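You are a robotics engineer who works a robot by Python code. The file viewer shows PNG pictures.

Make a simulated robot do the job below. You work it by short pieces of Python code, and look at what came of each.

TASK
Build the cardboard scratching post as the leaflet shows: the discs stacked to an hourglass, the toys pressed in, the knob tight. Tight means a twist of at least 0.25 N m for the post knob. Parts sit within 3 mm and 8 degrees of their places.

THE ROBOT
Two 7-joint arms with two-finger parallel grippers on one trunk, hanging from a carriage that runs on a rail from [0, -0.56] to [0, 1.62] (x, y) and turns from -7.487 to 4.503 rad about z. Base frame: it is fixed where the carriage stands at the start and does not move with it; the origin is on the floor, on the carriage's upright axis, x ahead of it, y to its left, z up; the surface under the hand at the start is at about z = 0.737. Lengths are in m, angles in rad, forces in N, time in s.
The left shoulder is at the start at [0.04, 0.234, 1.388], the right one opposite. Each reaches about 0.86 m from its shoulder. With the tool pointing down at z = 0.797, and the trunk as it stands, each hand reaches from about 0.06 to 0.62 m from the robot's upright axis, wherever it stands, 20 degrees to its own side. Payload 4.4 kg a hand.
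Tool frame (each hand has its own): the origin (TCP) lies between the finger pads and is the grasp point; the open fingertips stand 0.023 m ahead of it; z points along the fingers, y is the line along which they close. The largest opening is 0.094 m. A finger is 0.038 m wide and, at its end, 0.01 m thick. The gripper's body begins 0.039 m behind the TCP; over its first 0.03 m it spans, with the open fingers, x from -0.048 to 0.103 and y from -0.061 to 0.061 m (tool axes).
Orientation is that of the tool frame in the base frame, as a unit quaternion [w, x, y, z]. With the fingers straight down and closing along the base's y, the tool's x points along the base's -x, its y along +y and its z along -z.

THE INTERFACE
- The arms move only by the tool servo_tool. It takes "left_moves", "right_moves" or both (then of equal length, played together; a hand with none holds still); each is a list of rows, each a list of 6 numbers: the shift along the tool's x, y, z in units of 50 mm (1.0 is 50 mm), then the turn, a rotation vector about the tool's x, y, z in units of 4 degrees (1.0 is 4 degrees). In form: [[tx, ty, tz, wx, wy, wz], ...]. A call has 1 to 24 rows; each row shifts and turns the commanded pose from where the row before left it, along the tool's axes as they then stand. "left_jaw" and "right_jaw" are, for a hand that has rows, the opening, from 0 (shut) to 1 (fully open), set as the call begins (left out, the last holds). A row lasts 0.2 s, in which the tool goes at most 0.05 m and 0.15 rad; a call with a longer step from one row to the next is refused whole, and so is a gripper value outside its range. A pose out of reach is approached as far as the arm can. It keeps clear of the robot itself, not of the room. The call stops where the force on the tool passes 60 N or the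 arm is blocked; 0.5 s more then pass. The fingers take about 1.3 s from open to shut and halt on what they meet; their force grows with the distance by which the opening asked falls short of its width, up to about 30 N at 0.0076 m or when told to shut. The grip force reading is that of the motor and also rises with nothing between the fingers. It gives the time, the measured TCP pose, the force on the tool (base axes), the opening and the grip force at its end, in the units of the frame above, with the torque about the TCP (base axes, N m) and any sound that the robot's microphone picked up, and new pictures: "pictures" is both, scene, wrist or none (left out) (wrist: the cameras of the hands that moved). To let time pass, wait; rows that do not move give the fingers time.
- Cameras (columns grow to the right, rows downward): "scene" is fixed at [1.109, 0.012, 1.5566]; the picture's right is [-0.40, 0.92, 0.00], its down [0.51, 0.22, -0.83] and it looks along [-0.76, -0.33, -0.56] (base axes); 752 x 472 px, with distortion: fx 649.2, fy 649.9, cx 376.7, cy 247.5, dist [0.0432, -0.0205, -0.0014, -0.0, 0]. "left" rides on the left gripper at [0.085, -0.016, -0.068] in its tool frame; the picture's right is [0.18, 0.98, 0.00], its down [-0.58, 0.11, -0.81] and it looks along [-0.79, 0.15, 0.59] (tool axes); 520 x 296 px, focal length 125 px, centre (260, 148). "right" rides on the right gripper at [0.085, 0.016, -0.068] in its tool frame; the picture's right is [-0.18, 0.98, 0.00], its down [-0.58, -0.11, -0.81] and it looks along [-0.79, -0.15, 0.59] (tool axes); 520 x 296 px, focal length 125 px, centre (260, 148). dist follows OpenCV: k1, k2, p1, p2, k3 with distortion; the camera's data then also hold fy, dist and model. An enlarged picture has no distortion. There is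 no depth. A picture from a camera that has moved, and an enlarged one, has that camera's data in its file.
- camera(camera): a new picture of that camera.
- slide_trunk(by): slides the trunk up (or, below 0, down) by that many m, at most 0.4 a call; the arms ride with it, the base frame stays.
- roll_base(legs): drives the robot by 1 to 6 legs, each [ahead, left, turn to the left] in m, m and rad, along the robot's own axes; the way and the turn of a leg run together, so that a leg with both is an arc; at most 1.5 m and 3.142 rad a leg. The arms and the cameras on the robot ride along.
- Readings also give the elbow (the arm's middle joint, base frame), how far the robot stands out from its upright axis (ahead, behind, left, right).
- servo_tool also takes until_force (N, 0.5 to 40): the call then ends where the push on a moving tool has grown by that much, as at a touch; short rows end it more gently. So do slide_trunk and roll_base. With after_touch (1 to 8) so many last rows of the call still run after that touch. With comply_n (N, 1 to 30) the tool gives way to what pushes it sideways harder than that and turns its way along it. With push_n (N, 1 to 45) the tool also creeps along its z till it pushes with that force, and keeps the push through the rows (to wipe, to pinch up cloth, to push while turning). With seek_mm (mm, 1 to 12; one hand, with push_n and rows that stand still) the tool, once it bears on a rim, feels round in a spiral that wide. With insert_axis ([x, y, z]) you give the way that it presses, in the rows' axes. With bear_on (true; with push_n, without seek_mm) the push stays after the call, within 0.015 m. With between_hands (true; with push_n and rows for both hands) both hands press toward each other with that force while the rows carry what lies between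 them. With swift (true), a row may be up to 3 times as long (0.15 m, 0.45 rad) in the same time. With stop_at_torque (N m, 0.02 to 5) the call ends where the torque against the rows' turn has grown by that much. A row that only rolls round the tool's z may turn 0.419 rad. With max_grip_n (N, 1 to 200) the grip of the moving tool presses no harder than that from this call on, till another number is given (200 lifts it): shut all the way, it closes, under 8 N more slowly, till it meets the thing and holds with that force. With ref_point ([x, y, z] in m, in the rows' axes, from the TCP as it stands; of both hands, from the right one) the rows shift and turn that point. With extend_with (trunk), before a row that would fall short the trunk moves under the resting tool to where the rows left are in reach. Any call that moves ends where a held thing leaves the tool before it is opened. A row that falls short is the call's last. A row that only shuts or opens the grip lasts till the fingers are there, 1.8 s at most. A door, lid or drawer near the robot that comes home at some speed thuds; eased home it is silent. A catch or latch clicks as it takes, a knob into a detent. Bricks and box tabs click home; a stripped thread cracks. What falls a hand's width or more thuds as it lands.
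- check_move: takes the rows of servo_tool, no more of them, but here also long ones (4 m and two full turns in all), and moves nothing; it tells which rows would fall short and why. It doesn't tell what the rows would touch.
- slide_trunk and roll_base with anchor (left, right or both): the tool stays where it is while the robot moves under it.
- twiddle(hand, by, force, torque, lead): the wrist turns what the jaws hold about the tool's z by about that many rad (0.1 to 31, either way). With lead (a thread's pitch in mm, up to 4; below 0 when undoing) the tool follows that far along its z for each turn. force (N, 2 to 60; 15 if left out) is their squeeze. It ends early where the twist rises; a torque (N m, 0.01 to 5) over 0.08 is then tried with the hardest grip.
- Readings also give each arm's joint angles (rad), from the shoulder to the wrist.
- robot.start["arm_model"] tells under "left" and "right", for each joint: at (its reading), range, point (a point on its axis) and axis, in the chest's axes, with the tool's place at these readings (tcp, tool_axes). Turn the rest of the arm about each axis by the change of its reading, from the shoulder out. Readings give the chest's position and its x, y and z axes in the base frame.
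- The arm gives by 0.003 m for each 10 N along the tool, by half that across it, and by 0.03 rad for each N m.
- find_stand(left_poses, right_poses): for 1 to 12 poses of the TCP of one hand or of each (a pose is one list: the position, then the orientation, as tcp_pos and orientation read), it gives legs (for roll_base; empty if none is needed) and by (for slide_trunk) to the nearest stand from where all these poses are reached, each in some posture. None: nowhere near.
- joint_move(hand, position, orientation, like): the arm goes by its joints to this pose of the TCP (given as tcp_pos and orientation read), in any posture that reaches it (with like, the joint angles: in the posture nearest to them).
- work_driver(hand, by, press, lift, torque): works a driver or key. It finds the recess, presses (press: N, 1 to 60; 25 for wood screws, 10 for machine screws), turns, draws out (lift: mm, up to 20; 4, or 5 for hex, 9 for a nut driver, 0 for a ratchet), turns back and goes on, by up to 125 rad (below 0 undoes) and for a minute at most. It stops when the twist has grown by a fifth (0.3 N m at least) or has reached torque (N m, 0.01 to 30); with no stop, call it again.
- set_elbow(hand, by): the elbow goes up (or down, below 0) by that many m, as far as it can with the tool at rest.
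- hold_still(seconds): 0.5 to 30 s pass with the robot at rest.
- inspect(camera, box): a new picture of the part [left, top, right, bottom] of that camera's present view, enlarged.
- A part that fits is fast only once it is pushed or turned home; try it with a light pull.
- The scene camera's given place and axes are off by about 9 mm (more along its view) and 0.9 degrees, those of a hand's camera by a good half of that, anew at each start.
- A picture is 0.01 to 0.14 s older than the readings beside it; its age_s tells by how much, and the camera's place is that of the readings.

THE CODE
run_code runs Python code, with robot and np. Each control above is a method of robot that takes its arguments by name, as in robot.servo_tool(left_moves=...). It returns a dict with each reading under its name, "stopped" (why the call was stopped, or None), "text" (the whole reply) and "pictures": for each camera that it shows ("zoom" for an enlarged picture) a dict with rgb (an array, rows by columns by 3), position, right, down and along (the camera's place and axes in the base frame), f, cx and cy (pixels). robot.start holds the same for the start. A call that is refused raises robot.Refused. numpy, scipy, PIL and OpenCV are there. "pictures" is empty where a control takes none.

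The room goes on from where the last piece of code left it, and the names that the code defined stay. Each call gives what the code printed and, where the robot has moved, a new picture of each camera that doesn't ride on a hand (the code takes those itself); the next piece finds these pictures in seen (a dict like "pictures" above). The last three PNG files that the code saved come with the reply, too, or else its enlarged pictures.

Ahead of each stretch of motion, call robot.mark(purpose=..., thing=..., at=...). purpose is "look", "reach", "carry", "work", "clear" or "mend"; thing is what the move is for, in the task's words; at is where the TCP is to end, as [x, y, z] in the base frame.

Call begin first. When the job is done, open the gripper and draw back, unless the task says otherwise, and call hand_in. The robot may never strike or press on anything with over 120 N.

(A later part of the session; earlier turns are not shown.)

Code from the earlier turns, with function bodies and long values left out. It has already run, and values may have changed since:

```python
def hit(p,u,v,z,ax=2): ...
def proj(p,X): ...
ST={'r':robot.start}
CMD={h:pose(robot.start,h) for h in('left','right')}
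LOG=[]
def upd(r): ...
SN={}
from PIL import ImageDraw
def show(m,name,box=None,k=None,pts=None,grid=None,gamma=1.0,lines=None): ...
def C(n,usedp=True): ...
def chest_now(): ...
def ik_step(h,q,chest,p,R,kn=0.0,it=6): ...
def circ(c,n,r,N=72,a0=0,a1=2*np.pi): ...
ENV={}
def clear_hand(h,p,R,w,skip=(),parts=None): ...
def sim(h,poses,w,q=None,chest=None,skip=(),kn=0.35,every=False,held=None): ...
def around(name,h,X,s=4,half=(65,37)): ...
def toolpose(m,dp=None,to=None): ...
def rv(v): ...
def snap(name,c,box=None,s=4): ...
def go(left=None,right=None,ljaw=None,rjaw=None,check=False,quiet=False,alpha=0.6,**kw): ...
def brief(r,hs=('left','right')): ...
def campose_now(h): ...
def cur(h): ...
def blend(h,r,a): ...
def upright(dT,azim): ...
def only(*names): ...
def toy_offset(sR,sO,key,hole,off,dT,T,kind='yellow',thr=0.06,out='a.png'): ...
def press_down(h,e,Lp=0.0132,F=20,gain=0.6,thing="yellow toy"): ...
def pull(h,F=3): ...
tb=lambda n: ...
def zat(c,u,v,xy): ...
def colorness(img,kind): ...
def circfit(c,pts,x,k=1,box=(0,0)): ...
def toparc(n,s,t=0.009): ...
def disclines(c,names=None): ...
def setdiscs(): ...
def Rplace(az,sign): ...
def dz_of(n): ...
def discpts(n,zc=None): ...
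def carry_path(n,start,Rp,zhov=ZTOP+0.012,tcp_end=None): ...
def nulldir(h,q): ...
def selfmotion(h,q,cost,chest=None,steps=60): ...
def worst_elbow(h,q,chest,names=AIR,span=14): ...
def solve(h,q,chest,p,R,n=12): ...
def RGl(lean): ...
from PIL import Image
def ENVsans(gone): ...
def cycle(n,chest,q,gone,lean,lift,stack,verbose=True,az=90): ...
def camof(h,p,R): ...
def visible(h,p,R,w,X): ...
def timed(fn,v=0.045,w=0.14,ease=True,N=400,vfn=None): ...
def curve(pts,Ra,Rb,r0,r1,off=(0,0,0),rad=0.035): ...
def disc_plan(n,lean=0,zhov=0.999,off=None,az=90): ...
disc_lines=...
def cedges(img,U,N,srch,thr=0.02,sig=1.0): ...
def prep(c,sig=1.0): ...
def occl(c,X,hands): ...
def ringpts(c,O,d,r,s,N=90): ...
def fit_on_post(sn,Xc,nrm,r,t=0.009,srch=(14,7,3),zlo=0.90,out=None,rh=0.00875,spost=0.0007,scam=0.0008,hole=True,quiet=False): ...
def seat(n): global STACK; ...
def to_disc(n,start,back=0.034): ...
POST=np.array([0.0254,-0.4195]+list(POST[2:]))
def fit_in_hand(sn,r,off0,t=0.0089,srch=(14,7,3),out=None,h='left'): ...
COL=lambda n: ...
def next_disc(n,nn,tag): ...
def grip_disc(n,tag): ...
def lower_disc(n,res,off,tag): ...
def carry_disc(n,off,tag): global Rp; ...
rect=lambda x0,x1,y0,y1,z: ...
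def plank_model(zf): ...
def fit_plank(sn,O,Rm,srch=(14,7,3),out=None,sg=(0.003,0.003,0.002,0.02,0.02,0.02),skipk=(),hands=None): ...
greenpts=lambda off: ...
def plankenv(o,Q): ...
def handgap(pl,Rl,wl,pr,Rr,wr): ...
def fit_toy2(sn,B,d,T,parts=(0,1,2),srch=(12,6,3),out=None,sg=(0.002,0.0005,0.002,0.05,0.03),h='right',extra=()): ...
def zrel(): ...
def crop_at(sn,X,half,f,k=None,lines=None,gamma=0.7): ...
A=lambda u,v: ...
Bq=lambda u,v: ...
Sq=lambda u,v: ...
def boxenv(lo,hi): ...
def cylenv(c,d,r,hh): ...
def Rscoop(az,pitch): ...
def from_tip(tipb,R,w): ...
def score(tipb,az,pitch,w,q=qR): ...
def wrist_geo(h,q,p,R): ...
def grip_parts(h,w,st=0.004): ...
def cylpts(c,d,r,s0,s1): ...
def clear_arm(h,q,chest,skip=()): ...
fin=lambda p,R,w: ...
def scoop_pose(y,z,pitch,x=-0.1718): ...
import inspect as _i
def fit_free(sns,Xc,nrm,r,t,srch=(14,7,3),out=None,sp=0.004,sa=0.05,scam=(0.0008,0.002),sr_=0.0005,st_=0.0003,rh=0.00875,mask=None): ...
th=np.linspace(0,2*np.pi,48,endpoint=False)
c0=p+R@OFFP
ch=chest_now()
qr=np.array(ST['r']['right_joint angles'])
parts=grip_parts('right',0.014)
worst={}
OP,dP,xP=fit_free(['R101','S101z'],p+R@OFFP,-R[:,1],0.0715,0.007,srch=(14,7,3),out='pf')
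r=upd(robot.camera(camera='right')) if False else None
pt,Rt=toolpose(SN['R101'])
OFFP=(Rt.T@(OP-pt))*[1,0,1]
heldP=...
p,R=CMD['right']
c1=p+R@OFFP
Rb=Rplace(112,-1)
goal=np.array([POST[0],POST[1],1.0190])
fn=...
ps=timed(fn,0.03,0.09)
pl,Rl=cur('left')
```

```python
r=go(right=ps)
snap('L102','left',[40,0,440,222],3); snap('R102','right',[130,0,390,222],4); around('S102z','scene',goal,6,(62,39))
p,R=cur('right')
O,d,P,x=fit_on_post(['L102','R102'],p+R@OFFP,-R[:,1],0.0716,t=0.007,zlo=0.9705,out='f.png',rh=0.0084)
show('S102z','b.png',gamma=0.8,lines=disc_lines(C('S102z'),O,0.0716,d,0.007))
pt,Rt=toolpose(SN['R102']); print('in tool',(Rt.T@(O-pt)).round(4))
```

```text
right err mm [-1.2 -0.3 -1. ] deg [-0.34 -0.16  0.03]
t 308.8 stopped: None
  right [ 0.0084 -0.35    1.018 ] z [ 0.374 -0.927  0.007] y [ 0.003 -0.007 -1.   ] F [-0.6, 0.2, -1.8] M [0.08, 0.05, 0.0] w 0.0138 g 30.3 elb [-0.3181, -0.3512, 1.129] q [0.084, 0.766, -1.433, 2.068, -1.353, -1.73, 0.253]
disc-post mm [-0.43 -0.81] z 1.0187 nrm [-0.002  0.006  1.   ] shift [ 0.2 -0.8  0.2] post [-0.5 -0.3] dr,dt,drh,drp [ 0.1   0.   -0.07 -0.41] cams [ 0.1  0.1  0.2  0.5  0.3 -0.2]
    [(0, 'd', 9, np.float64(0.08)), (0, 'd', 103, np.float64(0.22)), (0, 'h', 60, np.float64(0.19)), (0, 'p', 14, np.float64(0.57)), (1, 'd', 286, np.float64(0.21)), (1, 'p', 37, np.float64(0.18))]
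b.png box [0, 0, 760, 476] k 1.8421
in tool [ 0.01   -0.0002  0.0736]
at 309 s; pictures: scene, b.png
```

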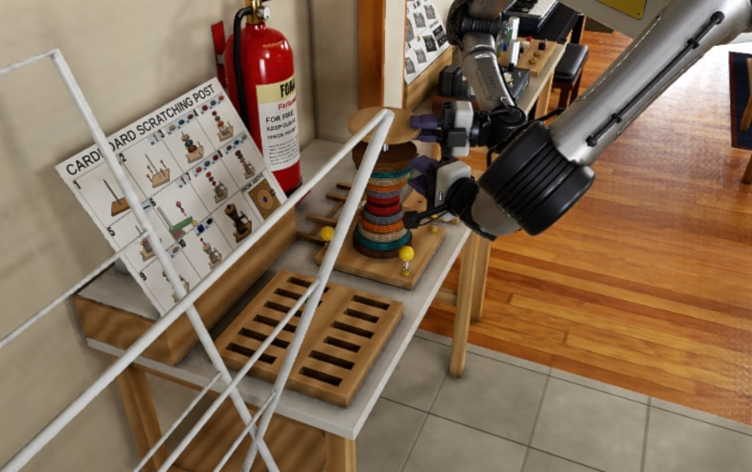

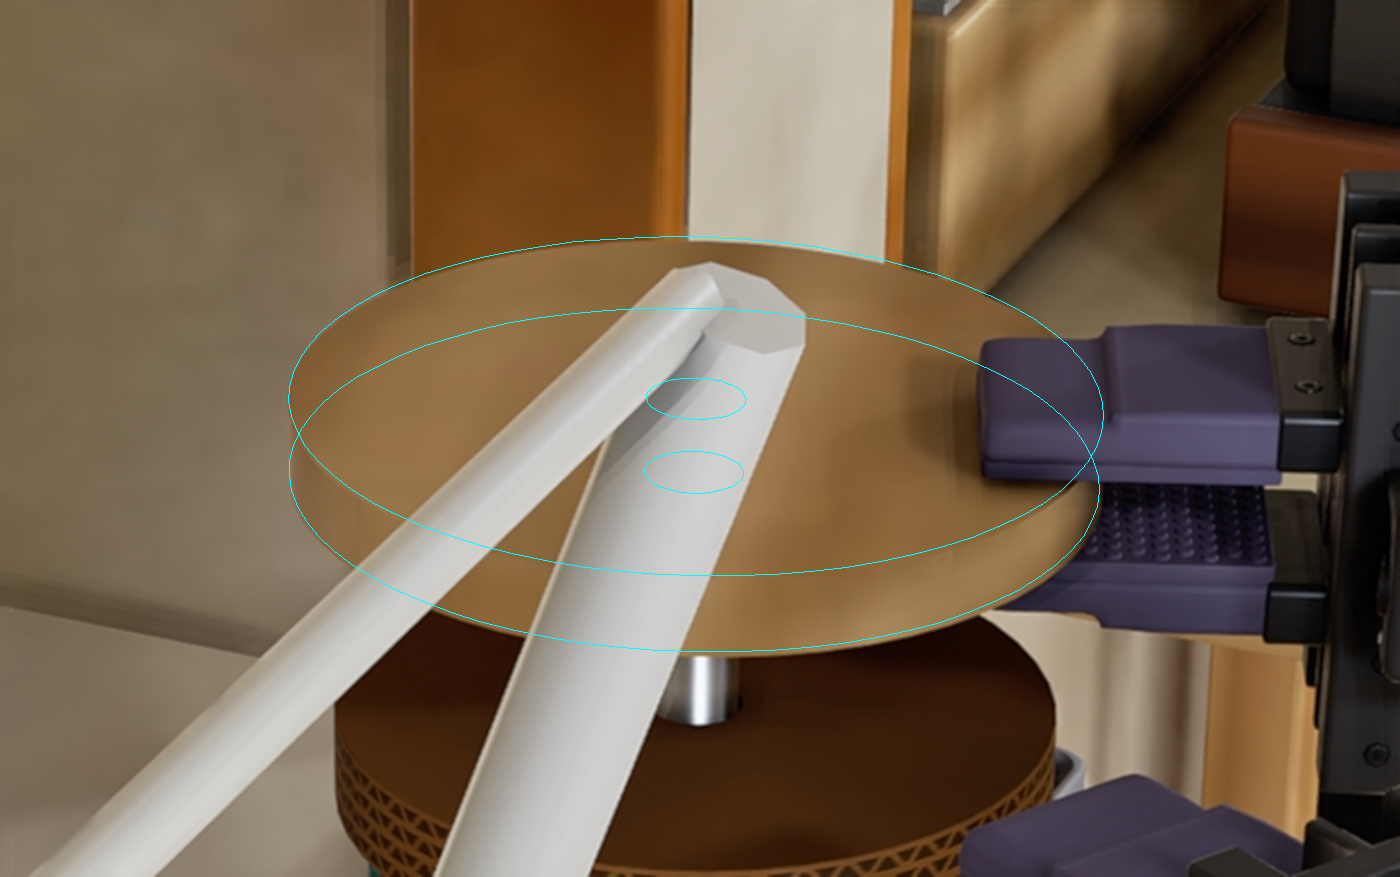

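```python
p,R=cur('right'); pc,Rc=CMD['right']
dxy=np.array([0.0001,0.0012,0])
ps=[(pc+dxy+[0,0,-dz],Rb) for dz in (0.004,0.012,0.020,0.026,0.0298)]
ps=[(pp+[0,0,(p-pc)[2]*0.5],RR) for pp,RR in ps]
r=go(right=ps,until_force=8,alpha=0.3)
snap('L103','left',[40,0,440,222],3); snap('R103','right',[130,0,390,222],4)
p,R=cur('right')
O,d,P,x=fit_on_post(['L103','R103'],p+R@[0.010,0,0.074],-R[:,1],0.0716,t=0.007,zlo=0.9705,out='f.png',rh=0.0084)
pt,Rt=toolpose(SN['R103']); print('in tool',(Rt.T@(O-pt)).round(4))
show('L103','a.png',gamma=0.7); show('R103','b.png',gamma=0.7)
```

```text
right err mm [ 1.2 -0.9 -0.3] deg [-0.08 -0.17  0.02]
t 310.6 stopped: None
  right [ 0.0095 -0.3494  0.9885] z [ 0.374 -0.927  0.002] y [ 0.002 -0.001 -1.   ] F [0.6, -0.9, -1.0] M [0.08, 0.03, -0.01] w 0.0138 g 29.6 elb [-0.3146, -0.3454, 1.1208] q [0.072, 0.733, -1.428, 1.965, -1.354, -1.712, 0.325]
disc-post mm [ 2.6  -2.49] z 0.9884 nrm [0.002 0.001 1.   ] shift [ 0.6 -0.7  0. ] post [-0.   0.2] dr,dt,drh,drp [ 0.81 -0.13 -0.   -0.14] cams [-0.4  0.2  0.1  0.4 -0.4 -0.1]
    [(0, 'd', 11, np.float64(0.06)), (0, 'd', 98, np.float64(0.37)), (0, 'p', 6, np.float64(1.8)), (1, 'd', 225, np.float64(0.26)), (1, 'p', 14, np.float64(0.08))]
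in tool [ 0.0094 -0.0003  0.0754]
a.png box [0, 0, 1200, 666] k 1.1667
b.png box [0, 0, 1040, 888] k 1.1261
at 311 s; pictures: scene, a.png, b.png
```

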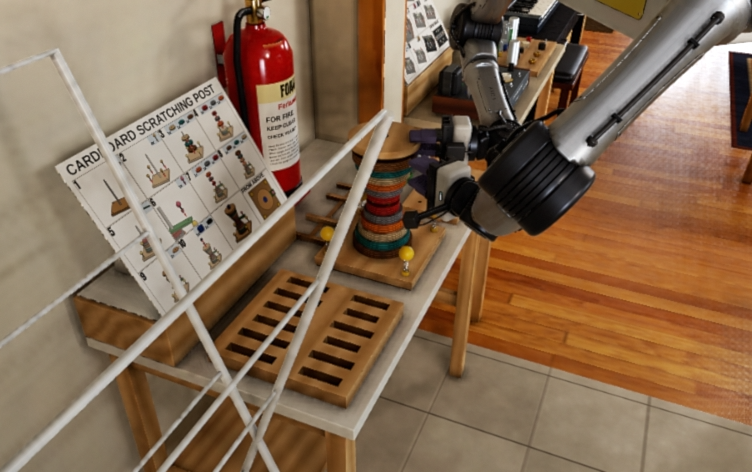

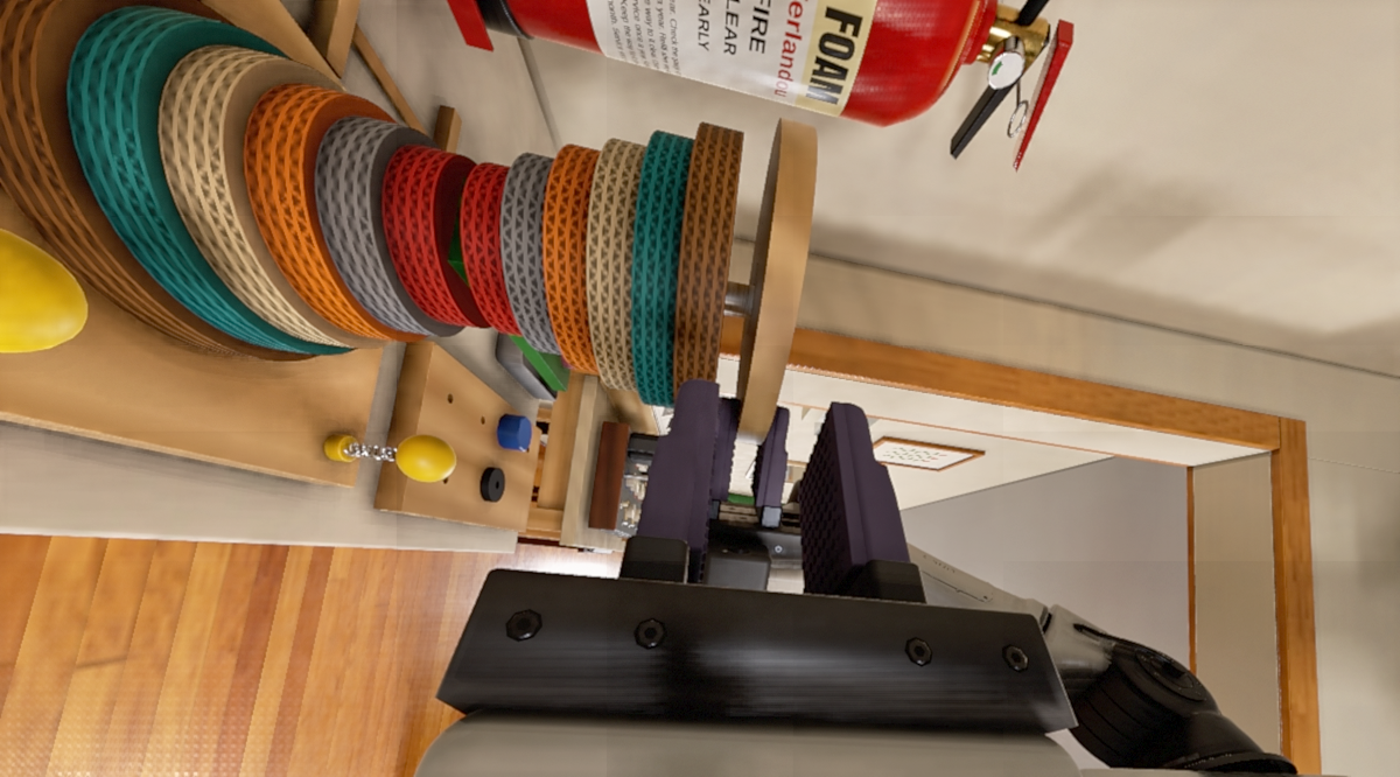

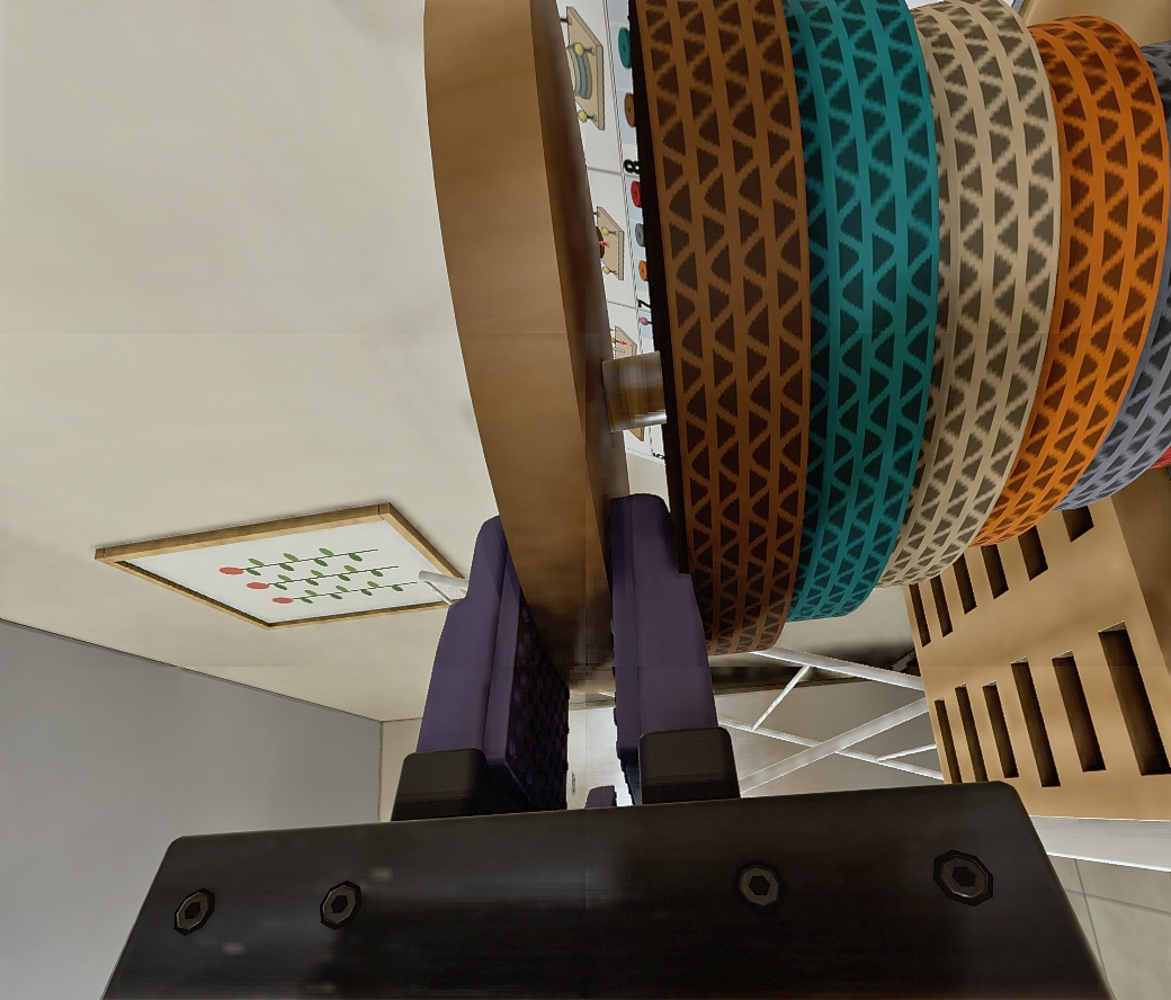

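```python
Xh=np.array([POST[0],POST[1],0.982])
around('L103z','left',Xh,6,(43,25)); around('R103z','right',Xh,6,(43,25)); around('S103z','scene',Xh,6,(62,39))
for n,f in(('L103z','a.png'),('R103z','b.png'),('S103z','c.png')):
    c=C(n); show(n,f,gamma=0.6,k=2.4 if n[0]!='S' else None,lines=[proj(c,circ(np.array([POST[0],POST[1],z]),[0,0,1],0.008)) for z in (0.9693,0.9825)] if n[0]!='S' else disc_lines(c,np.array([POST[0],POST[1],0.9884]),0.0716,(0,0,1),0.007))
```

```text
a.png box [0, 0, 521, 300] k 2.4
b.png box [0, 0, 520, 300] k 2.4
c.png box [0, 0, 759, 476] k 1.8445
at 311 s; pictures: a.png, b.png, c.png
```

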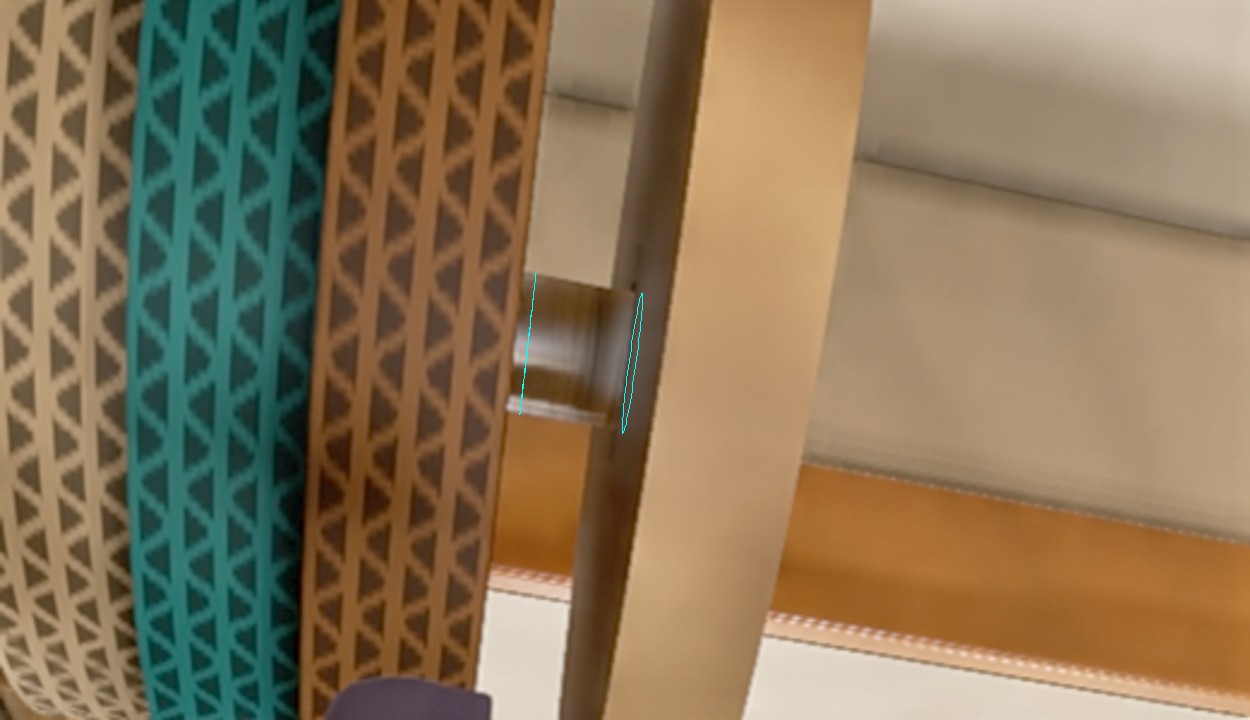

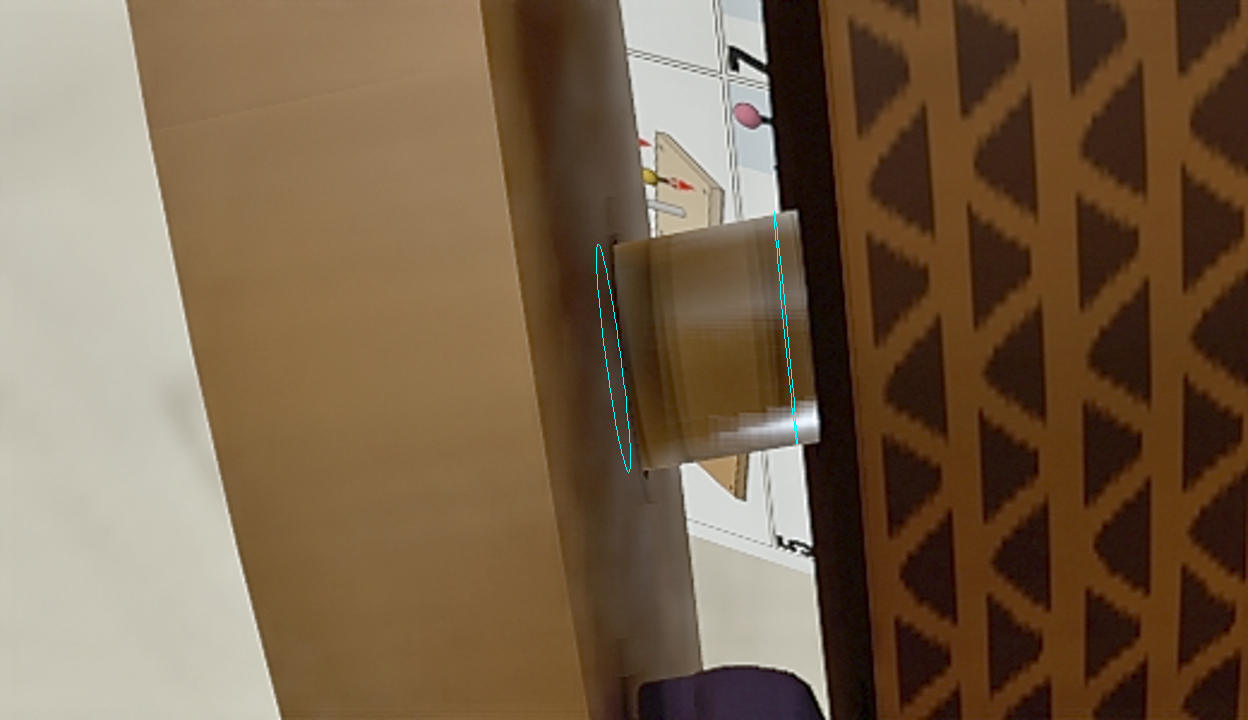

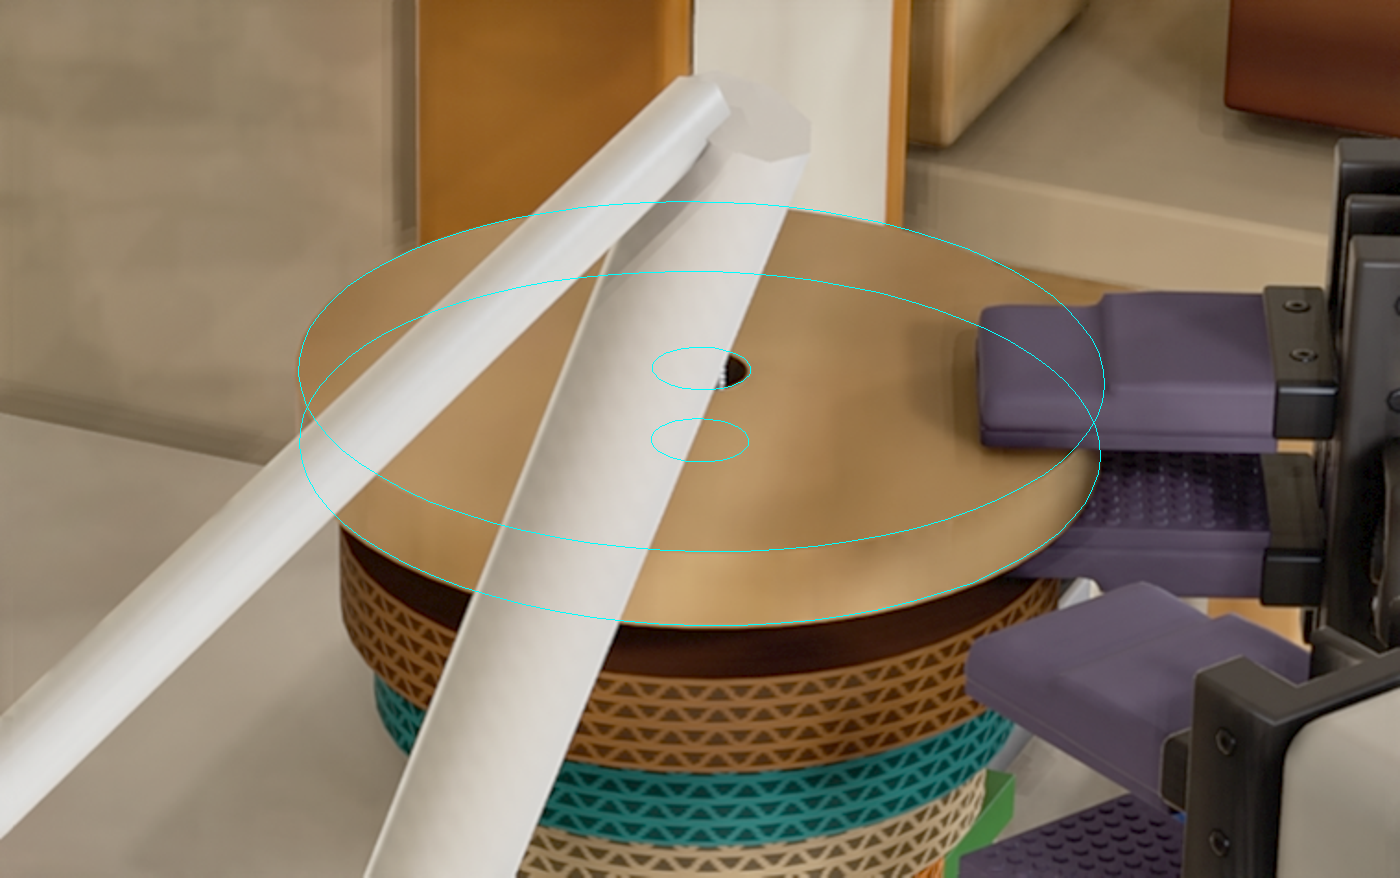

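```python
pc,Rc=CMD['right']; u=np.array([-0.221,0.975,0])
robot.mark(purpose='clear',thing='top plate',at=[float(v) for v in pc+0.034*u])
ps=[(pc+[0,0,0.0004],Rc),(pc+[0,0,0.0007],Rc),(pc+[0,0,0.0007],Rc)]+[(pc+s*u+[0,0,0.0007],Rc) for s in (0.004,0.010,0.016,0.022,0.029,0.034)]
r=go(right=ps,rjaw=0.0188/0.094,alpha=0.6)
snap('L104','left',[40,0,440,222],3); snap('R104','right',[130,0,390,222],4); around('S104z','scene',Xh,6,(62,39))
OP,dP,xP=fit_free(['L104','R104','S104z'],np.array([POST[0],POST[1],0.9763]),np.array([0,0,1.]),0.0716,0.007,srch=(10,5,3),out='pf',scam=(0.0008,0.0008,0.002),rh=0.0084)
```

```text
right err mm [-0.5  0.3 -0.4] deg [-0.03 -0.11 -0.05]
t 313.2 stopped: None
  right [ 0.0007 -0.3153  0.9897] z [ 0.374 -0.927  0.002] y [ 0.002 -0.001 -1.   ] F [0.6, -0.3, -0.3] M [0.0, -0.01, 0.0] w 0.0186 g 0.1 elb [-0.3221, -0.3147, 1.112] q [-0.03, 0.696, -1.395, 1.974, -1.443, -1.714, 0.291]
O [ 0.0257 -0.4184  0.9757] nrm [ 0.003 -0.002  1.   ] dr,dt,drh [ 0.09  0.07 -0.01] cams [ 0.   0.1  1.   0.1 -0.1 -1.1 -0.6 -0.1  1. ] [(0, 'd', 156, np.float64(0.23)), (1, 'd', 89, np.float64(1.23)), (2, 'd', 191, np.float64(0.22)), (2, 'h', 34, np.float64(0.37))]
at 313 s; pictures: scene, pf0.png, pf1.png, pf2.png
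```

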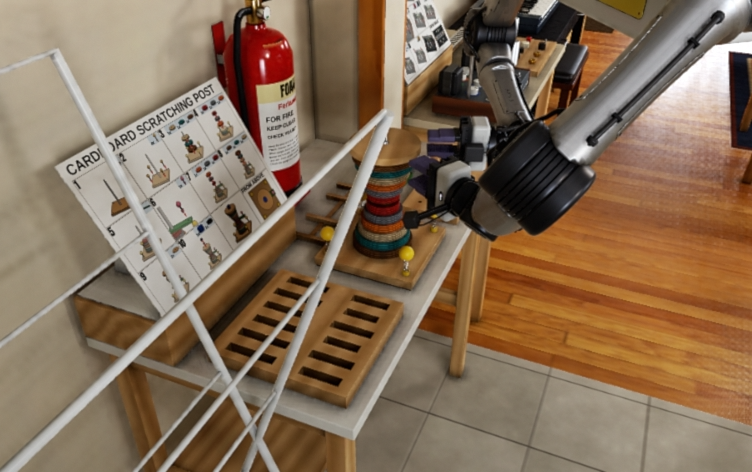

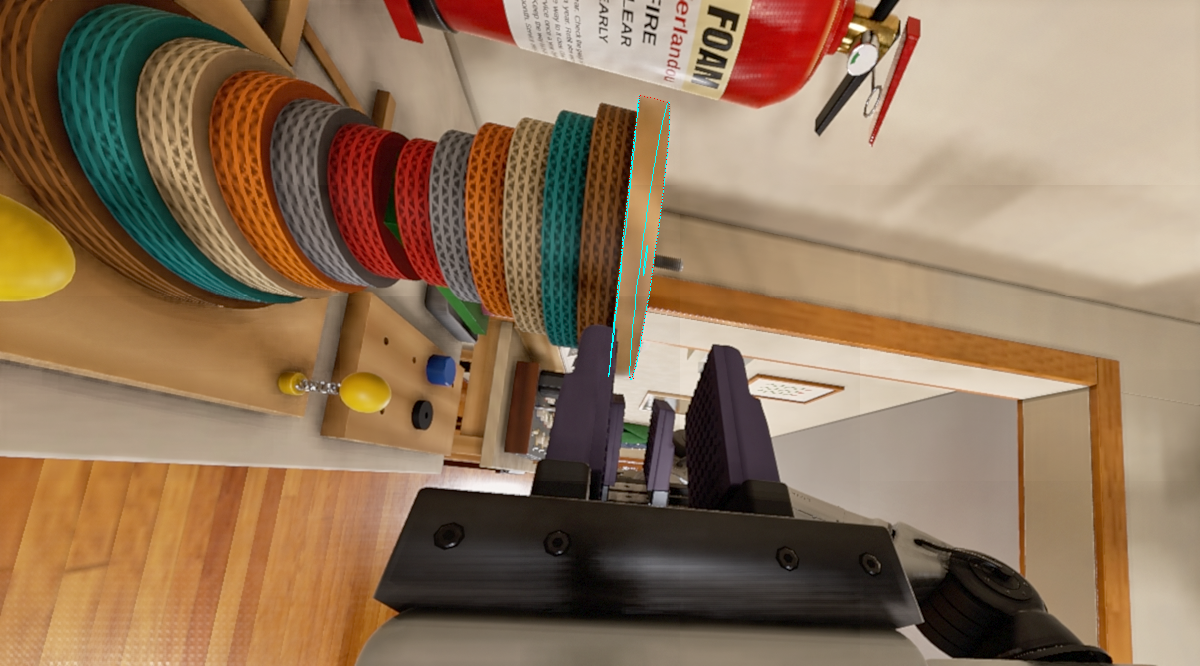

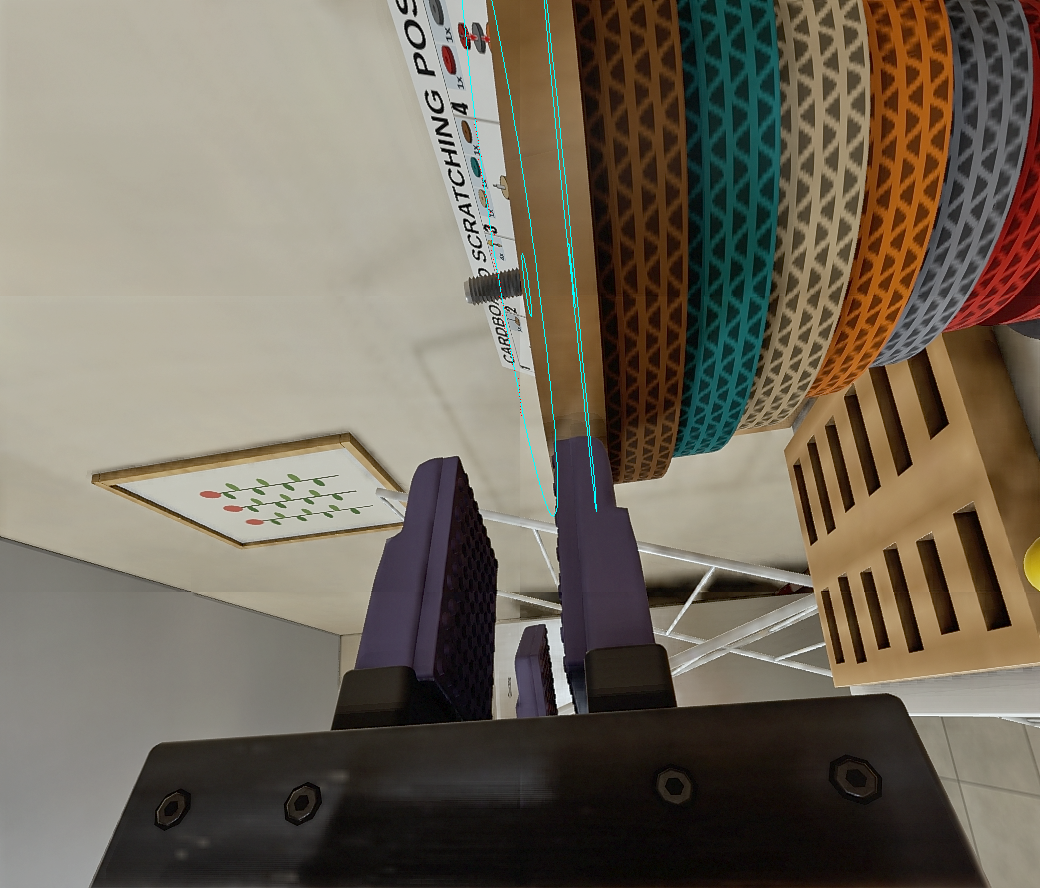

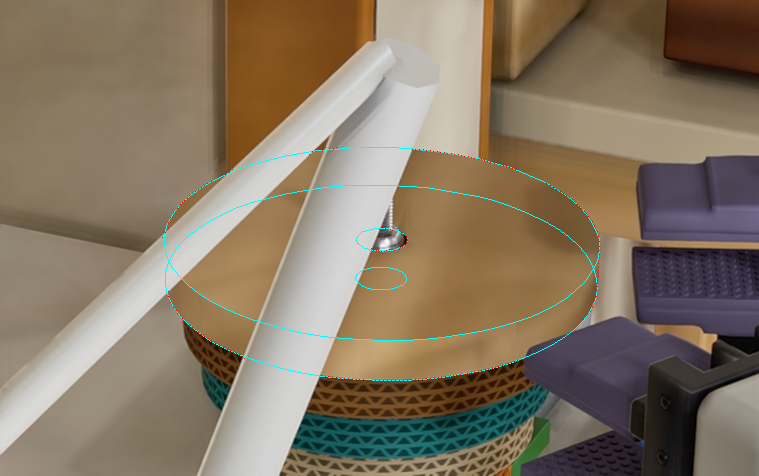

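```python
ENV.pop('plate'); ENV['s_plate']=cylenv(POST,0.0716,0.968,0.9825) if False else None
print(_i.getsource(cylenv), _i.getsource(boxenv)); print(type(ENV['s_brown1']), ENV['s_brown1'])
around('L104w','left',np.array([-0.305,-0.338,0.748]),6,(30,20))
show('L104w','a.png',gamma=0.7,grid=20)
Wd=np.array([-0.269,-0.344,0.745]); Kn=np.array([-0.346,-0.332,0.75])
res=[]
for n,m in SN.items():
    try:
        c=C(n)
    except Exception as e: continue
    for nm,X in(('W',Wd),('K',Kn)):
        v=X-c['position']; zc=v@c['along']
        if zc<=0.02: continue
        u=proj(c,X)[0]
        if 10<u[0]<c['rgb'].shape[1]-10 and 10<u[1]<c['rgb'].shape[0]-10: res.append((round(c['f']/zc/1000,2),round(float(np.linalg.norm(v)),3),n,nm,u.round(0),(v/np.linalg.norm(v)).round(2)))
for x_ in sorted(res,key=lambda a:a[1])[:30]: print(x_)
```

```text
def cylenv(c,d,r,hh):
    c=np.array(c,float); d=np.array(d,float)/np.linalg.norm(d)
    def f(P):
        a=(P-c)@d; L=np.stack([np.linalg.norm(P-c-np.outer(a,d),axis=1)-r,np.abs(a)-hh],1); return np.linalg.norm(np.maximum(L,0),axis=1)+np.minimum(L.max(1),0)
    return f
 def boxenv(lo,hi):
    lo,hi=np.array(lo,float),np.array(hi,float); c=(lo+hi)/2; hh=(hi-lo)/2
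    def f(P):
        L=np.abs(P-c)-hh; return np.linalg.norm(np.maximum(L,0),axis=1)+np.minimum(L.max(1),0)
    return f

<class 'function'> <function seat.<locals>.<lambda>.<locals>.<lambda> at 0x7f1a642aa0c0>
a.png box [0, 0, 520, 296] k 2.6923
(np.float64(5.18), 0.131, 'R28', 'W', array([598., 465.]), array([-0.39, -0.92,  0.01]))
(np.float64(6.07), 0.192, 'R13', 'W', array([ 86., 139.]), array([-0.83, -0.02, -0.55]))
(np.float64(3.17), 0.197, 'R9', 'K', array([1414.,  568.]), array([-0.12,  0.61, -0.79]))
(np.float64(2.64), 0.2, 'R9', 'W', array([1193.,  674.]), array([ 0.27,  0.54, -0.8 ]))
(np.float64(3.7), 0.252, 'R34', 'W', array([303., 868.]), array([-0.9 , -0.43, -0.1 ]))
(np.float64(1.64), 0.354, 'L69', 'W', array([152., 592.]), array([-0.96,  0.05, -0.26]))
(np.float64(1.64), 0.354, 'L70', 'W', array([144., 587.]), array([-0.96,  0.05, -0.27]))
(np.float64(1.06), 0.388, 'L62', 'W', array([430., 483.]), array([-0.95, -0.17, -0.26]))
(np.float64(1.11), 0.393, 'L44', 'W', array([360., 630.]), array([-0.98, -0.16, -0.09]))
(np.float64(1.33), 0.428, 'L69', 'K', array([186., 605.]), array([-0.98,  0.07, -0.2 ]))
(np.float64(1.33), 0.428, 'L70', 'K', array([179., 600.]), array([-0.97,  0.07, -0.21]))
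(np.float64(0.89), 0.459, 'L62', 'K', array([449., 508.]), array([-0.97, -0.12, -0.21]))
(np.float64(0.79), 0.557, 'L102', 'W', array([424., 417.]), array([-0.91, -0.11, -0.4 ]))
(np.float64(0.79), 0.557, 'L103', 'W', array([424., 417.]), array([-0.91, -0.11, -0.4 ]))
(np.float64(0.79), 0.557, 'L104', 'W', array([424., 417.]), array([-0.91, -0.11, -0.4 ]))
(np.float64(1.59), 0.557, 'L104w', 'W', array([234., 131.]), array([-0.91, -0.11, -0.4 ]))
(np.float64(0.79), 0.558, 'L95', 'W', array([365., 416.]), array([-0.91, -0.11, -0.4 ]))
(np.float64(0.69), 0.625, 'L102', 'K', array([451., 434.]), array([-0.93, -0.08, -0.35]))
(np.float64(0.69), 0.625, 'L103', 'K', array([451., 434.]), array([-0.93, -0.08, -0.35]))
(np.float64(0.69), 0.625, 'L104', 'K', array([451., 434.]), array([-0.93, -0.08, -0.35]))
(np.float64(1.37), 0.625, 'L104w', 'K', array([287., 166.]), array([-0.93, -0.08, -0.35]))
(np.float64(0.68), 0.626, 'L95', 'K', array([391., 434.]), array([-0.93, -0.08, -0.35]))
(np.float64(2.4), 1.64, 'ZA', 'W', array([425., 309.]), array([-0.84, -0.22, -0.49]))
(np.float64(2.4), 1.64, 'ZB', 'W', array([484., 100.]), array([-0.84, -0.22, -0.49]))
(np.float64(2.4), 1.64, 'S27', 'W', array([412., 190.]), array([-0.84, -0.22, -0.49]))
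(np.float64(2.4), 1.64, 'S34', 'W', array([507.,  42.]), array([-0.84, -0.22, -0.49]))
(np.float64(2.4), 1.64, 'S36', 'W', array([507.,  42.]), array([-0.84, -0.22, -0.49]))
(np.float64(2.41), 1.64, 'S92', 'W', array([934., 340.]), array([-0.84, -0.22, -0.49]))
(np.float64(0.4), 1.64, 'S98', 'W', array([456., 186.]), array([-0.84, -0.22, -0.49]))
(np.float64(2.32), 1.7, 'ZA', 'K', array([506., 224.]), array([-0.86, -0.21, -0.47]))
at 313 s; pictures: a.png
```

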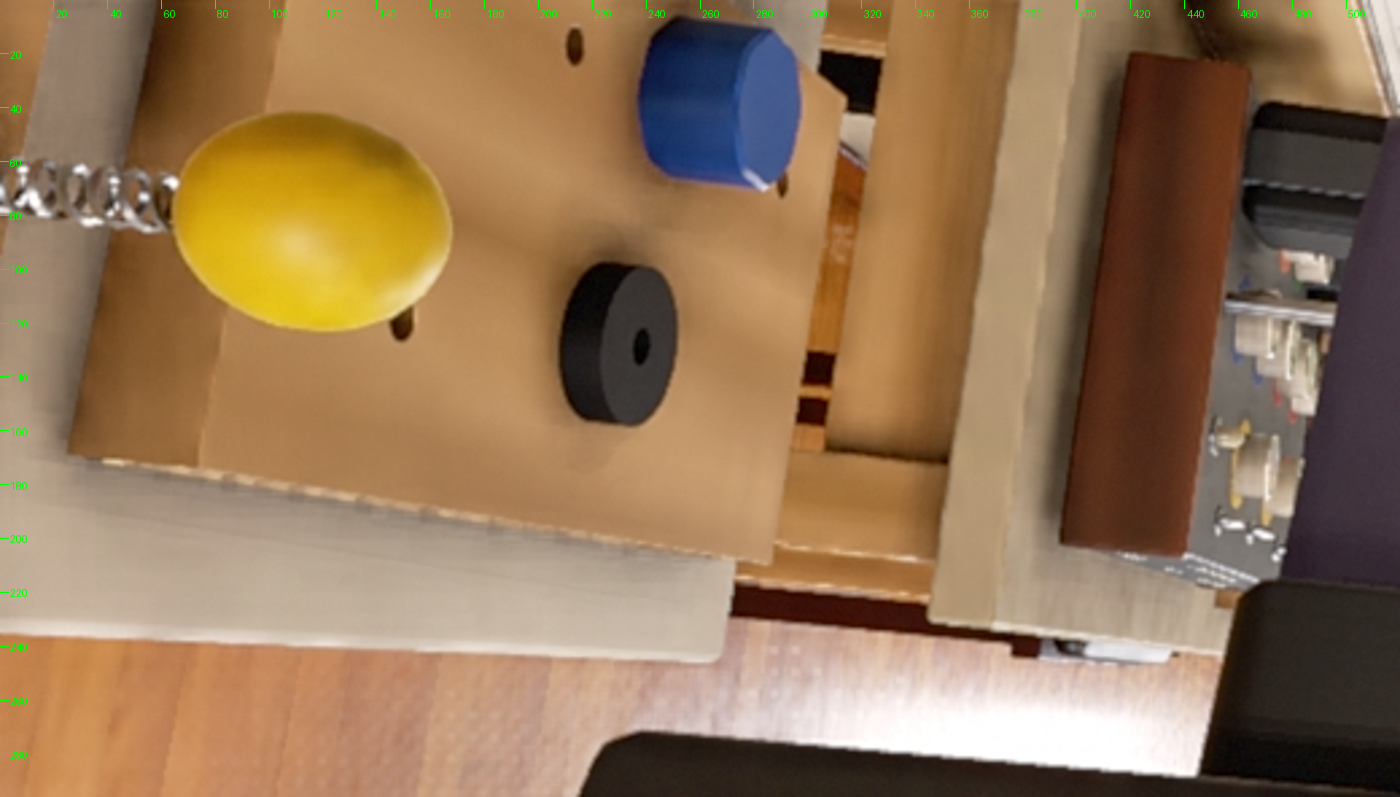

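```python
ENV['s_plate']=cylenv([POST[0],POST[1],0.9753],[0,0,1],0.0716,0.007)
c=C('L104w')
print('washer top',hit(c,238,129,0.7472) if True else None,'knob top',hit(c,286,40,0.7632))
show('R9','a.png',gamma=0.7,grid=100); show('R13','b.png',gamma=0.7,grid=100); show('R28','c.png',gamma=0.7,grid=100)
```

```text
washer top [-0.2687 -0.3455  0.7472] knob top [-0.2768 -0.4082  0.7632]
a.png box [0, 0, 2080, 888] k 0.6731
b.png box [0, 0, 2080, 888] k 0.6731
c.png box [0, 0, 2080, 888] k 0.6731
at 313 s; pictures: a.png, b.png, c.png
```

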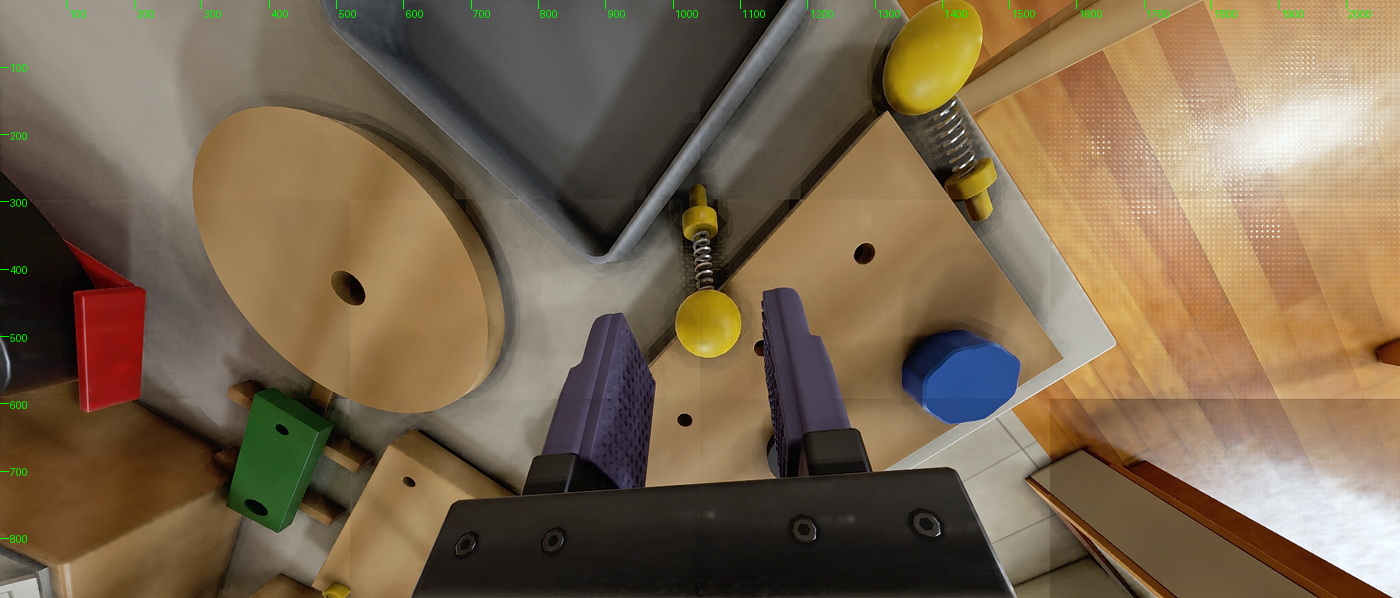

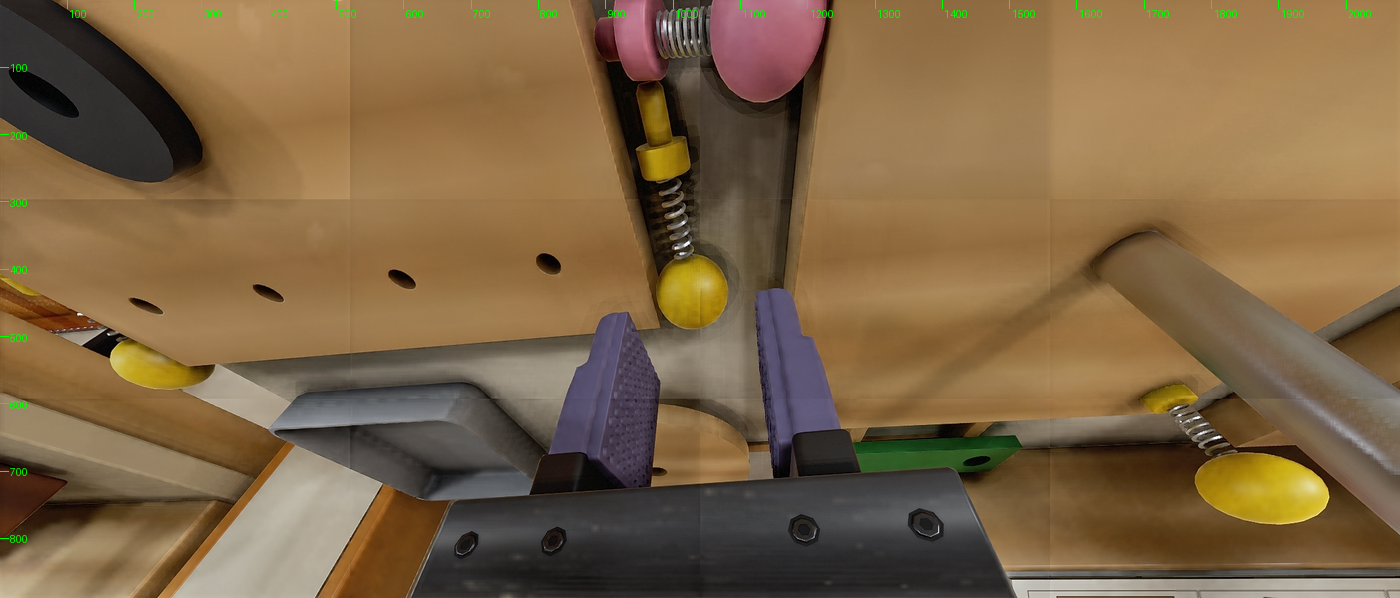

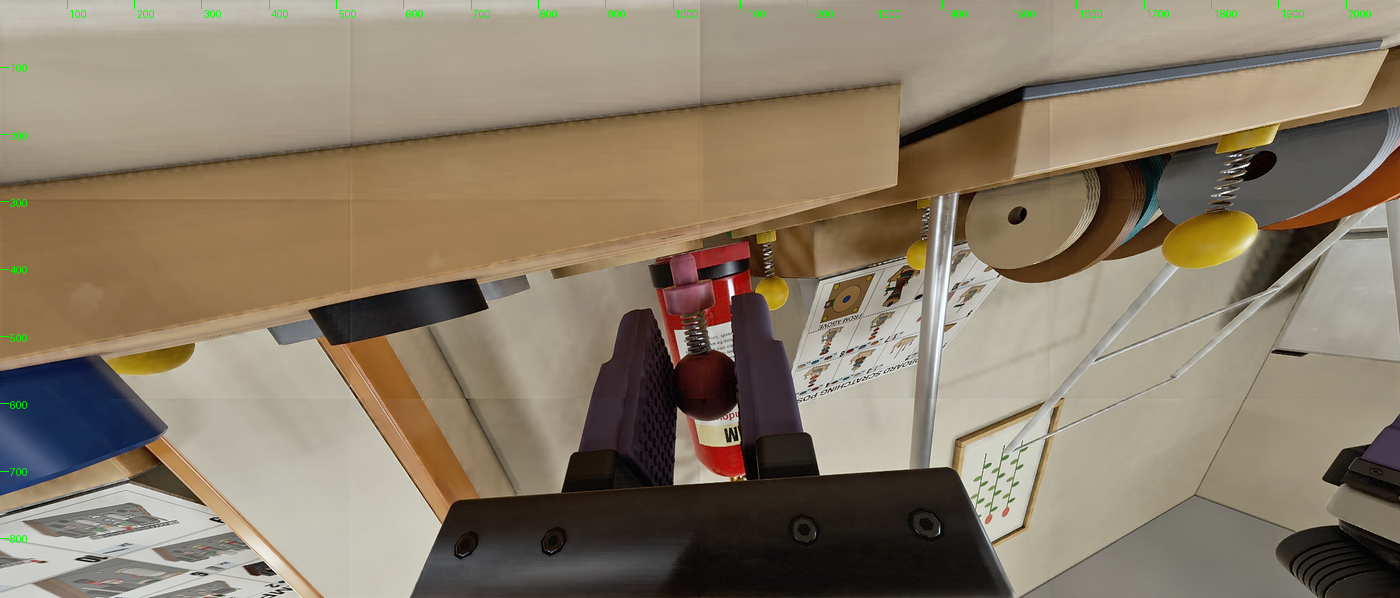

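```python
Kold=np.array([-0.346,-0.332,0.751]); Knew=np.array([-0.277,-0.408,0.751])
def sel(X,half=60):
    out=[]
    for n in SN:
        try: c=C(n)
        except Exception: continue
        v=X-c['position']; zc=v@c['along']
        if zc<=0.02: continue
        u=proj(c,X)[0]
        if 5<u[0]<c['rgb'].shape[1]-5 and 5<u[1]<c['rgb'].shape[0]-5: out.append(n)
    return out
names=[n for n in SN if n in set(sel(Kold))|set(sel(Knew))]; print(names)
tiles=[]
for n in names:
    c=C(n); a=proj(c,Kold)[0]; b=proj(c,Knew)[0]; m=(a+b)/2; hw=max(np.abs(a-b).max()*0.9,c['f']*0.07/np.linalg.norm(Kold-c['position']))
    if hw>900: continue
    im=Image.fromarray((255*(c['rgb']/255.)**0.7).astype(np.uint8)).crop([int(m[0]-hw),int(m[1]-hw),int(m[0]+hw),int(m[1]+hw)]).resize((200,200)); d=ImageDraw.Draw(im)
    for pt,col in((a,(255,0,0)),(b,(0,255,0))):
        x,y=(pt-m+hw)*100/hw; d.ellipse([x-3,y-3,x+3,y+3],outline=col)
    d.text((2,2),n,fill=(0,255,255)); tiles.append(im)
M=Image.new('RGB',(1400,200*((len(tiles)+6)//7)))
for i,t_ in enumerate(tiles): M.paste(t_,(200*(i%7),200*(i//7)))
M.save('a.png')
```

```text
['S1R', 'R2', 'ZA', 'ZB', 'S2B', 'R3', 'R4', 'R9', 'R10', 'R13', 'R16', 'R17', 'S27', 'R28', 'R34', 'L42', 'L43', 'L44', 'L47', 'L58', 'L62', 'L65', 'L68', 'L69', 'L70', 'S92', 'L95', 'S98', 'L102', 'L103', 'S103z', 'L104', 'S104z', 'L104w']
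at 313 s; pictures: a.png
```

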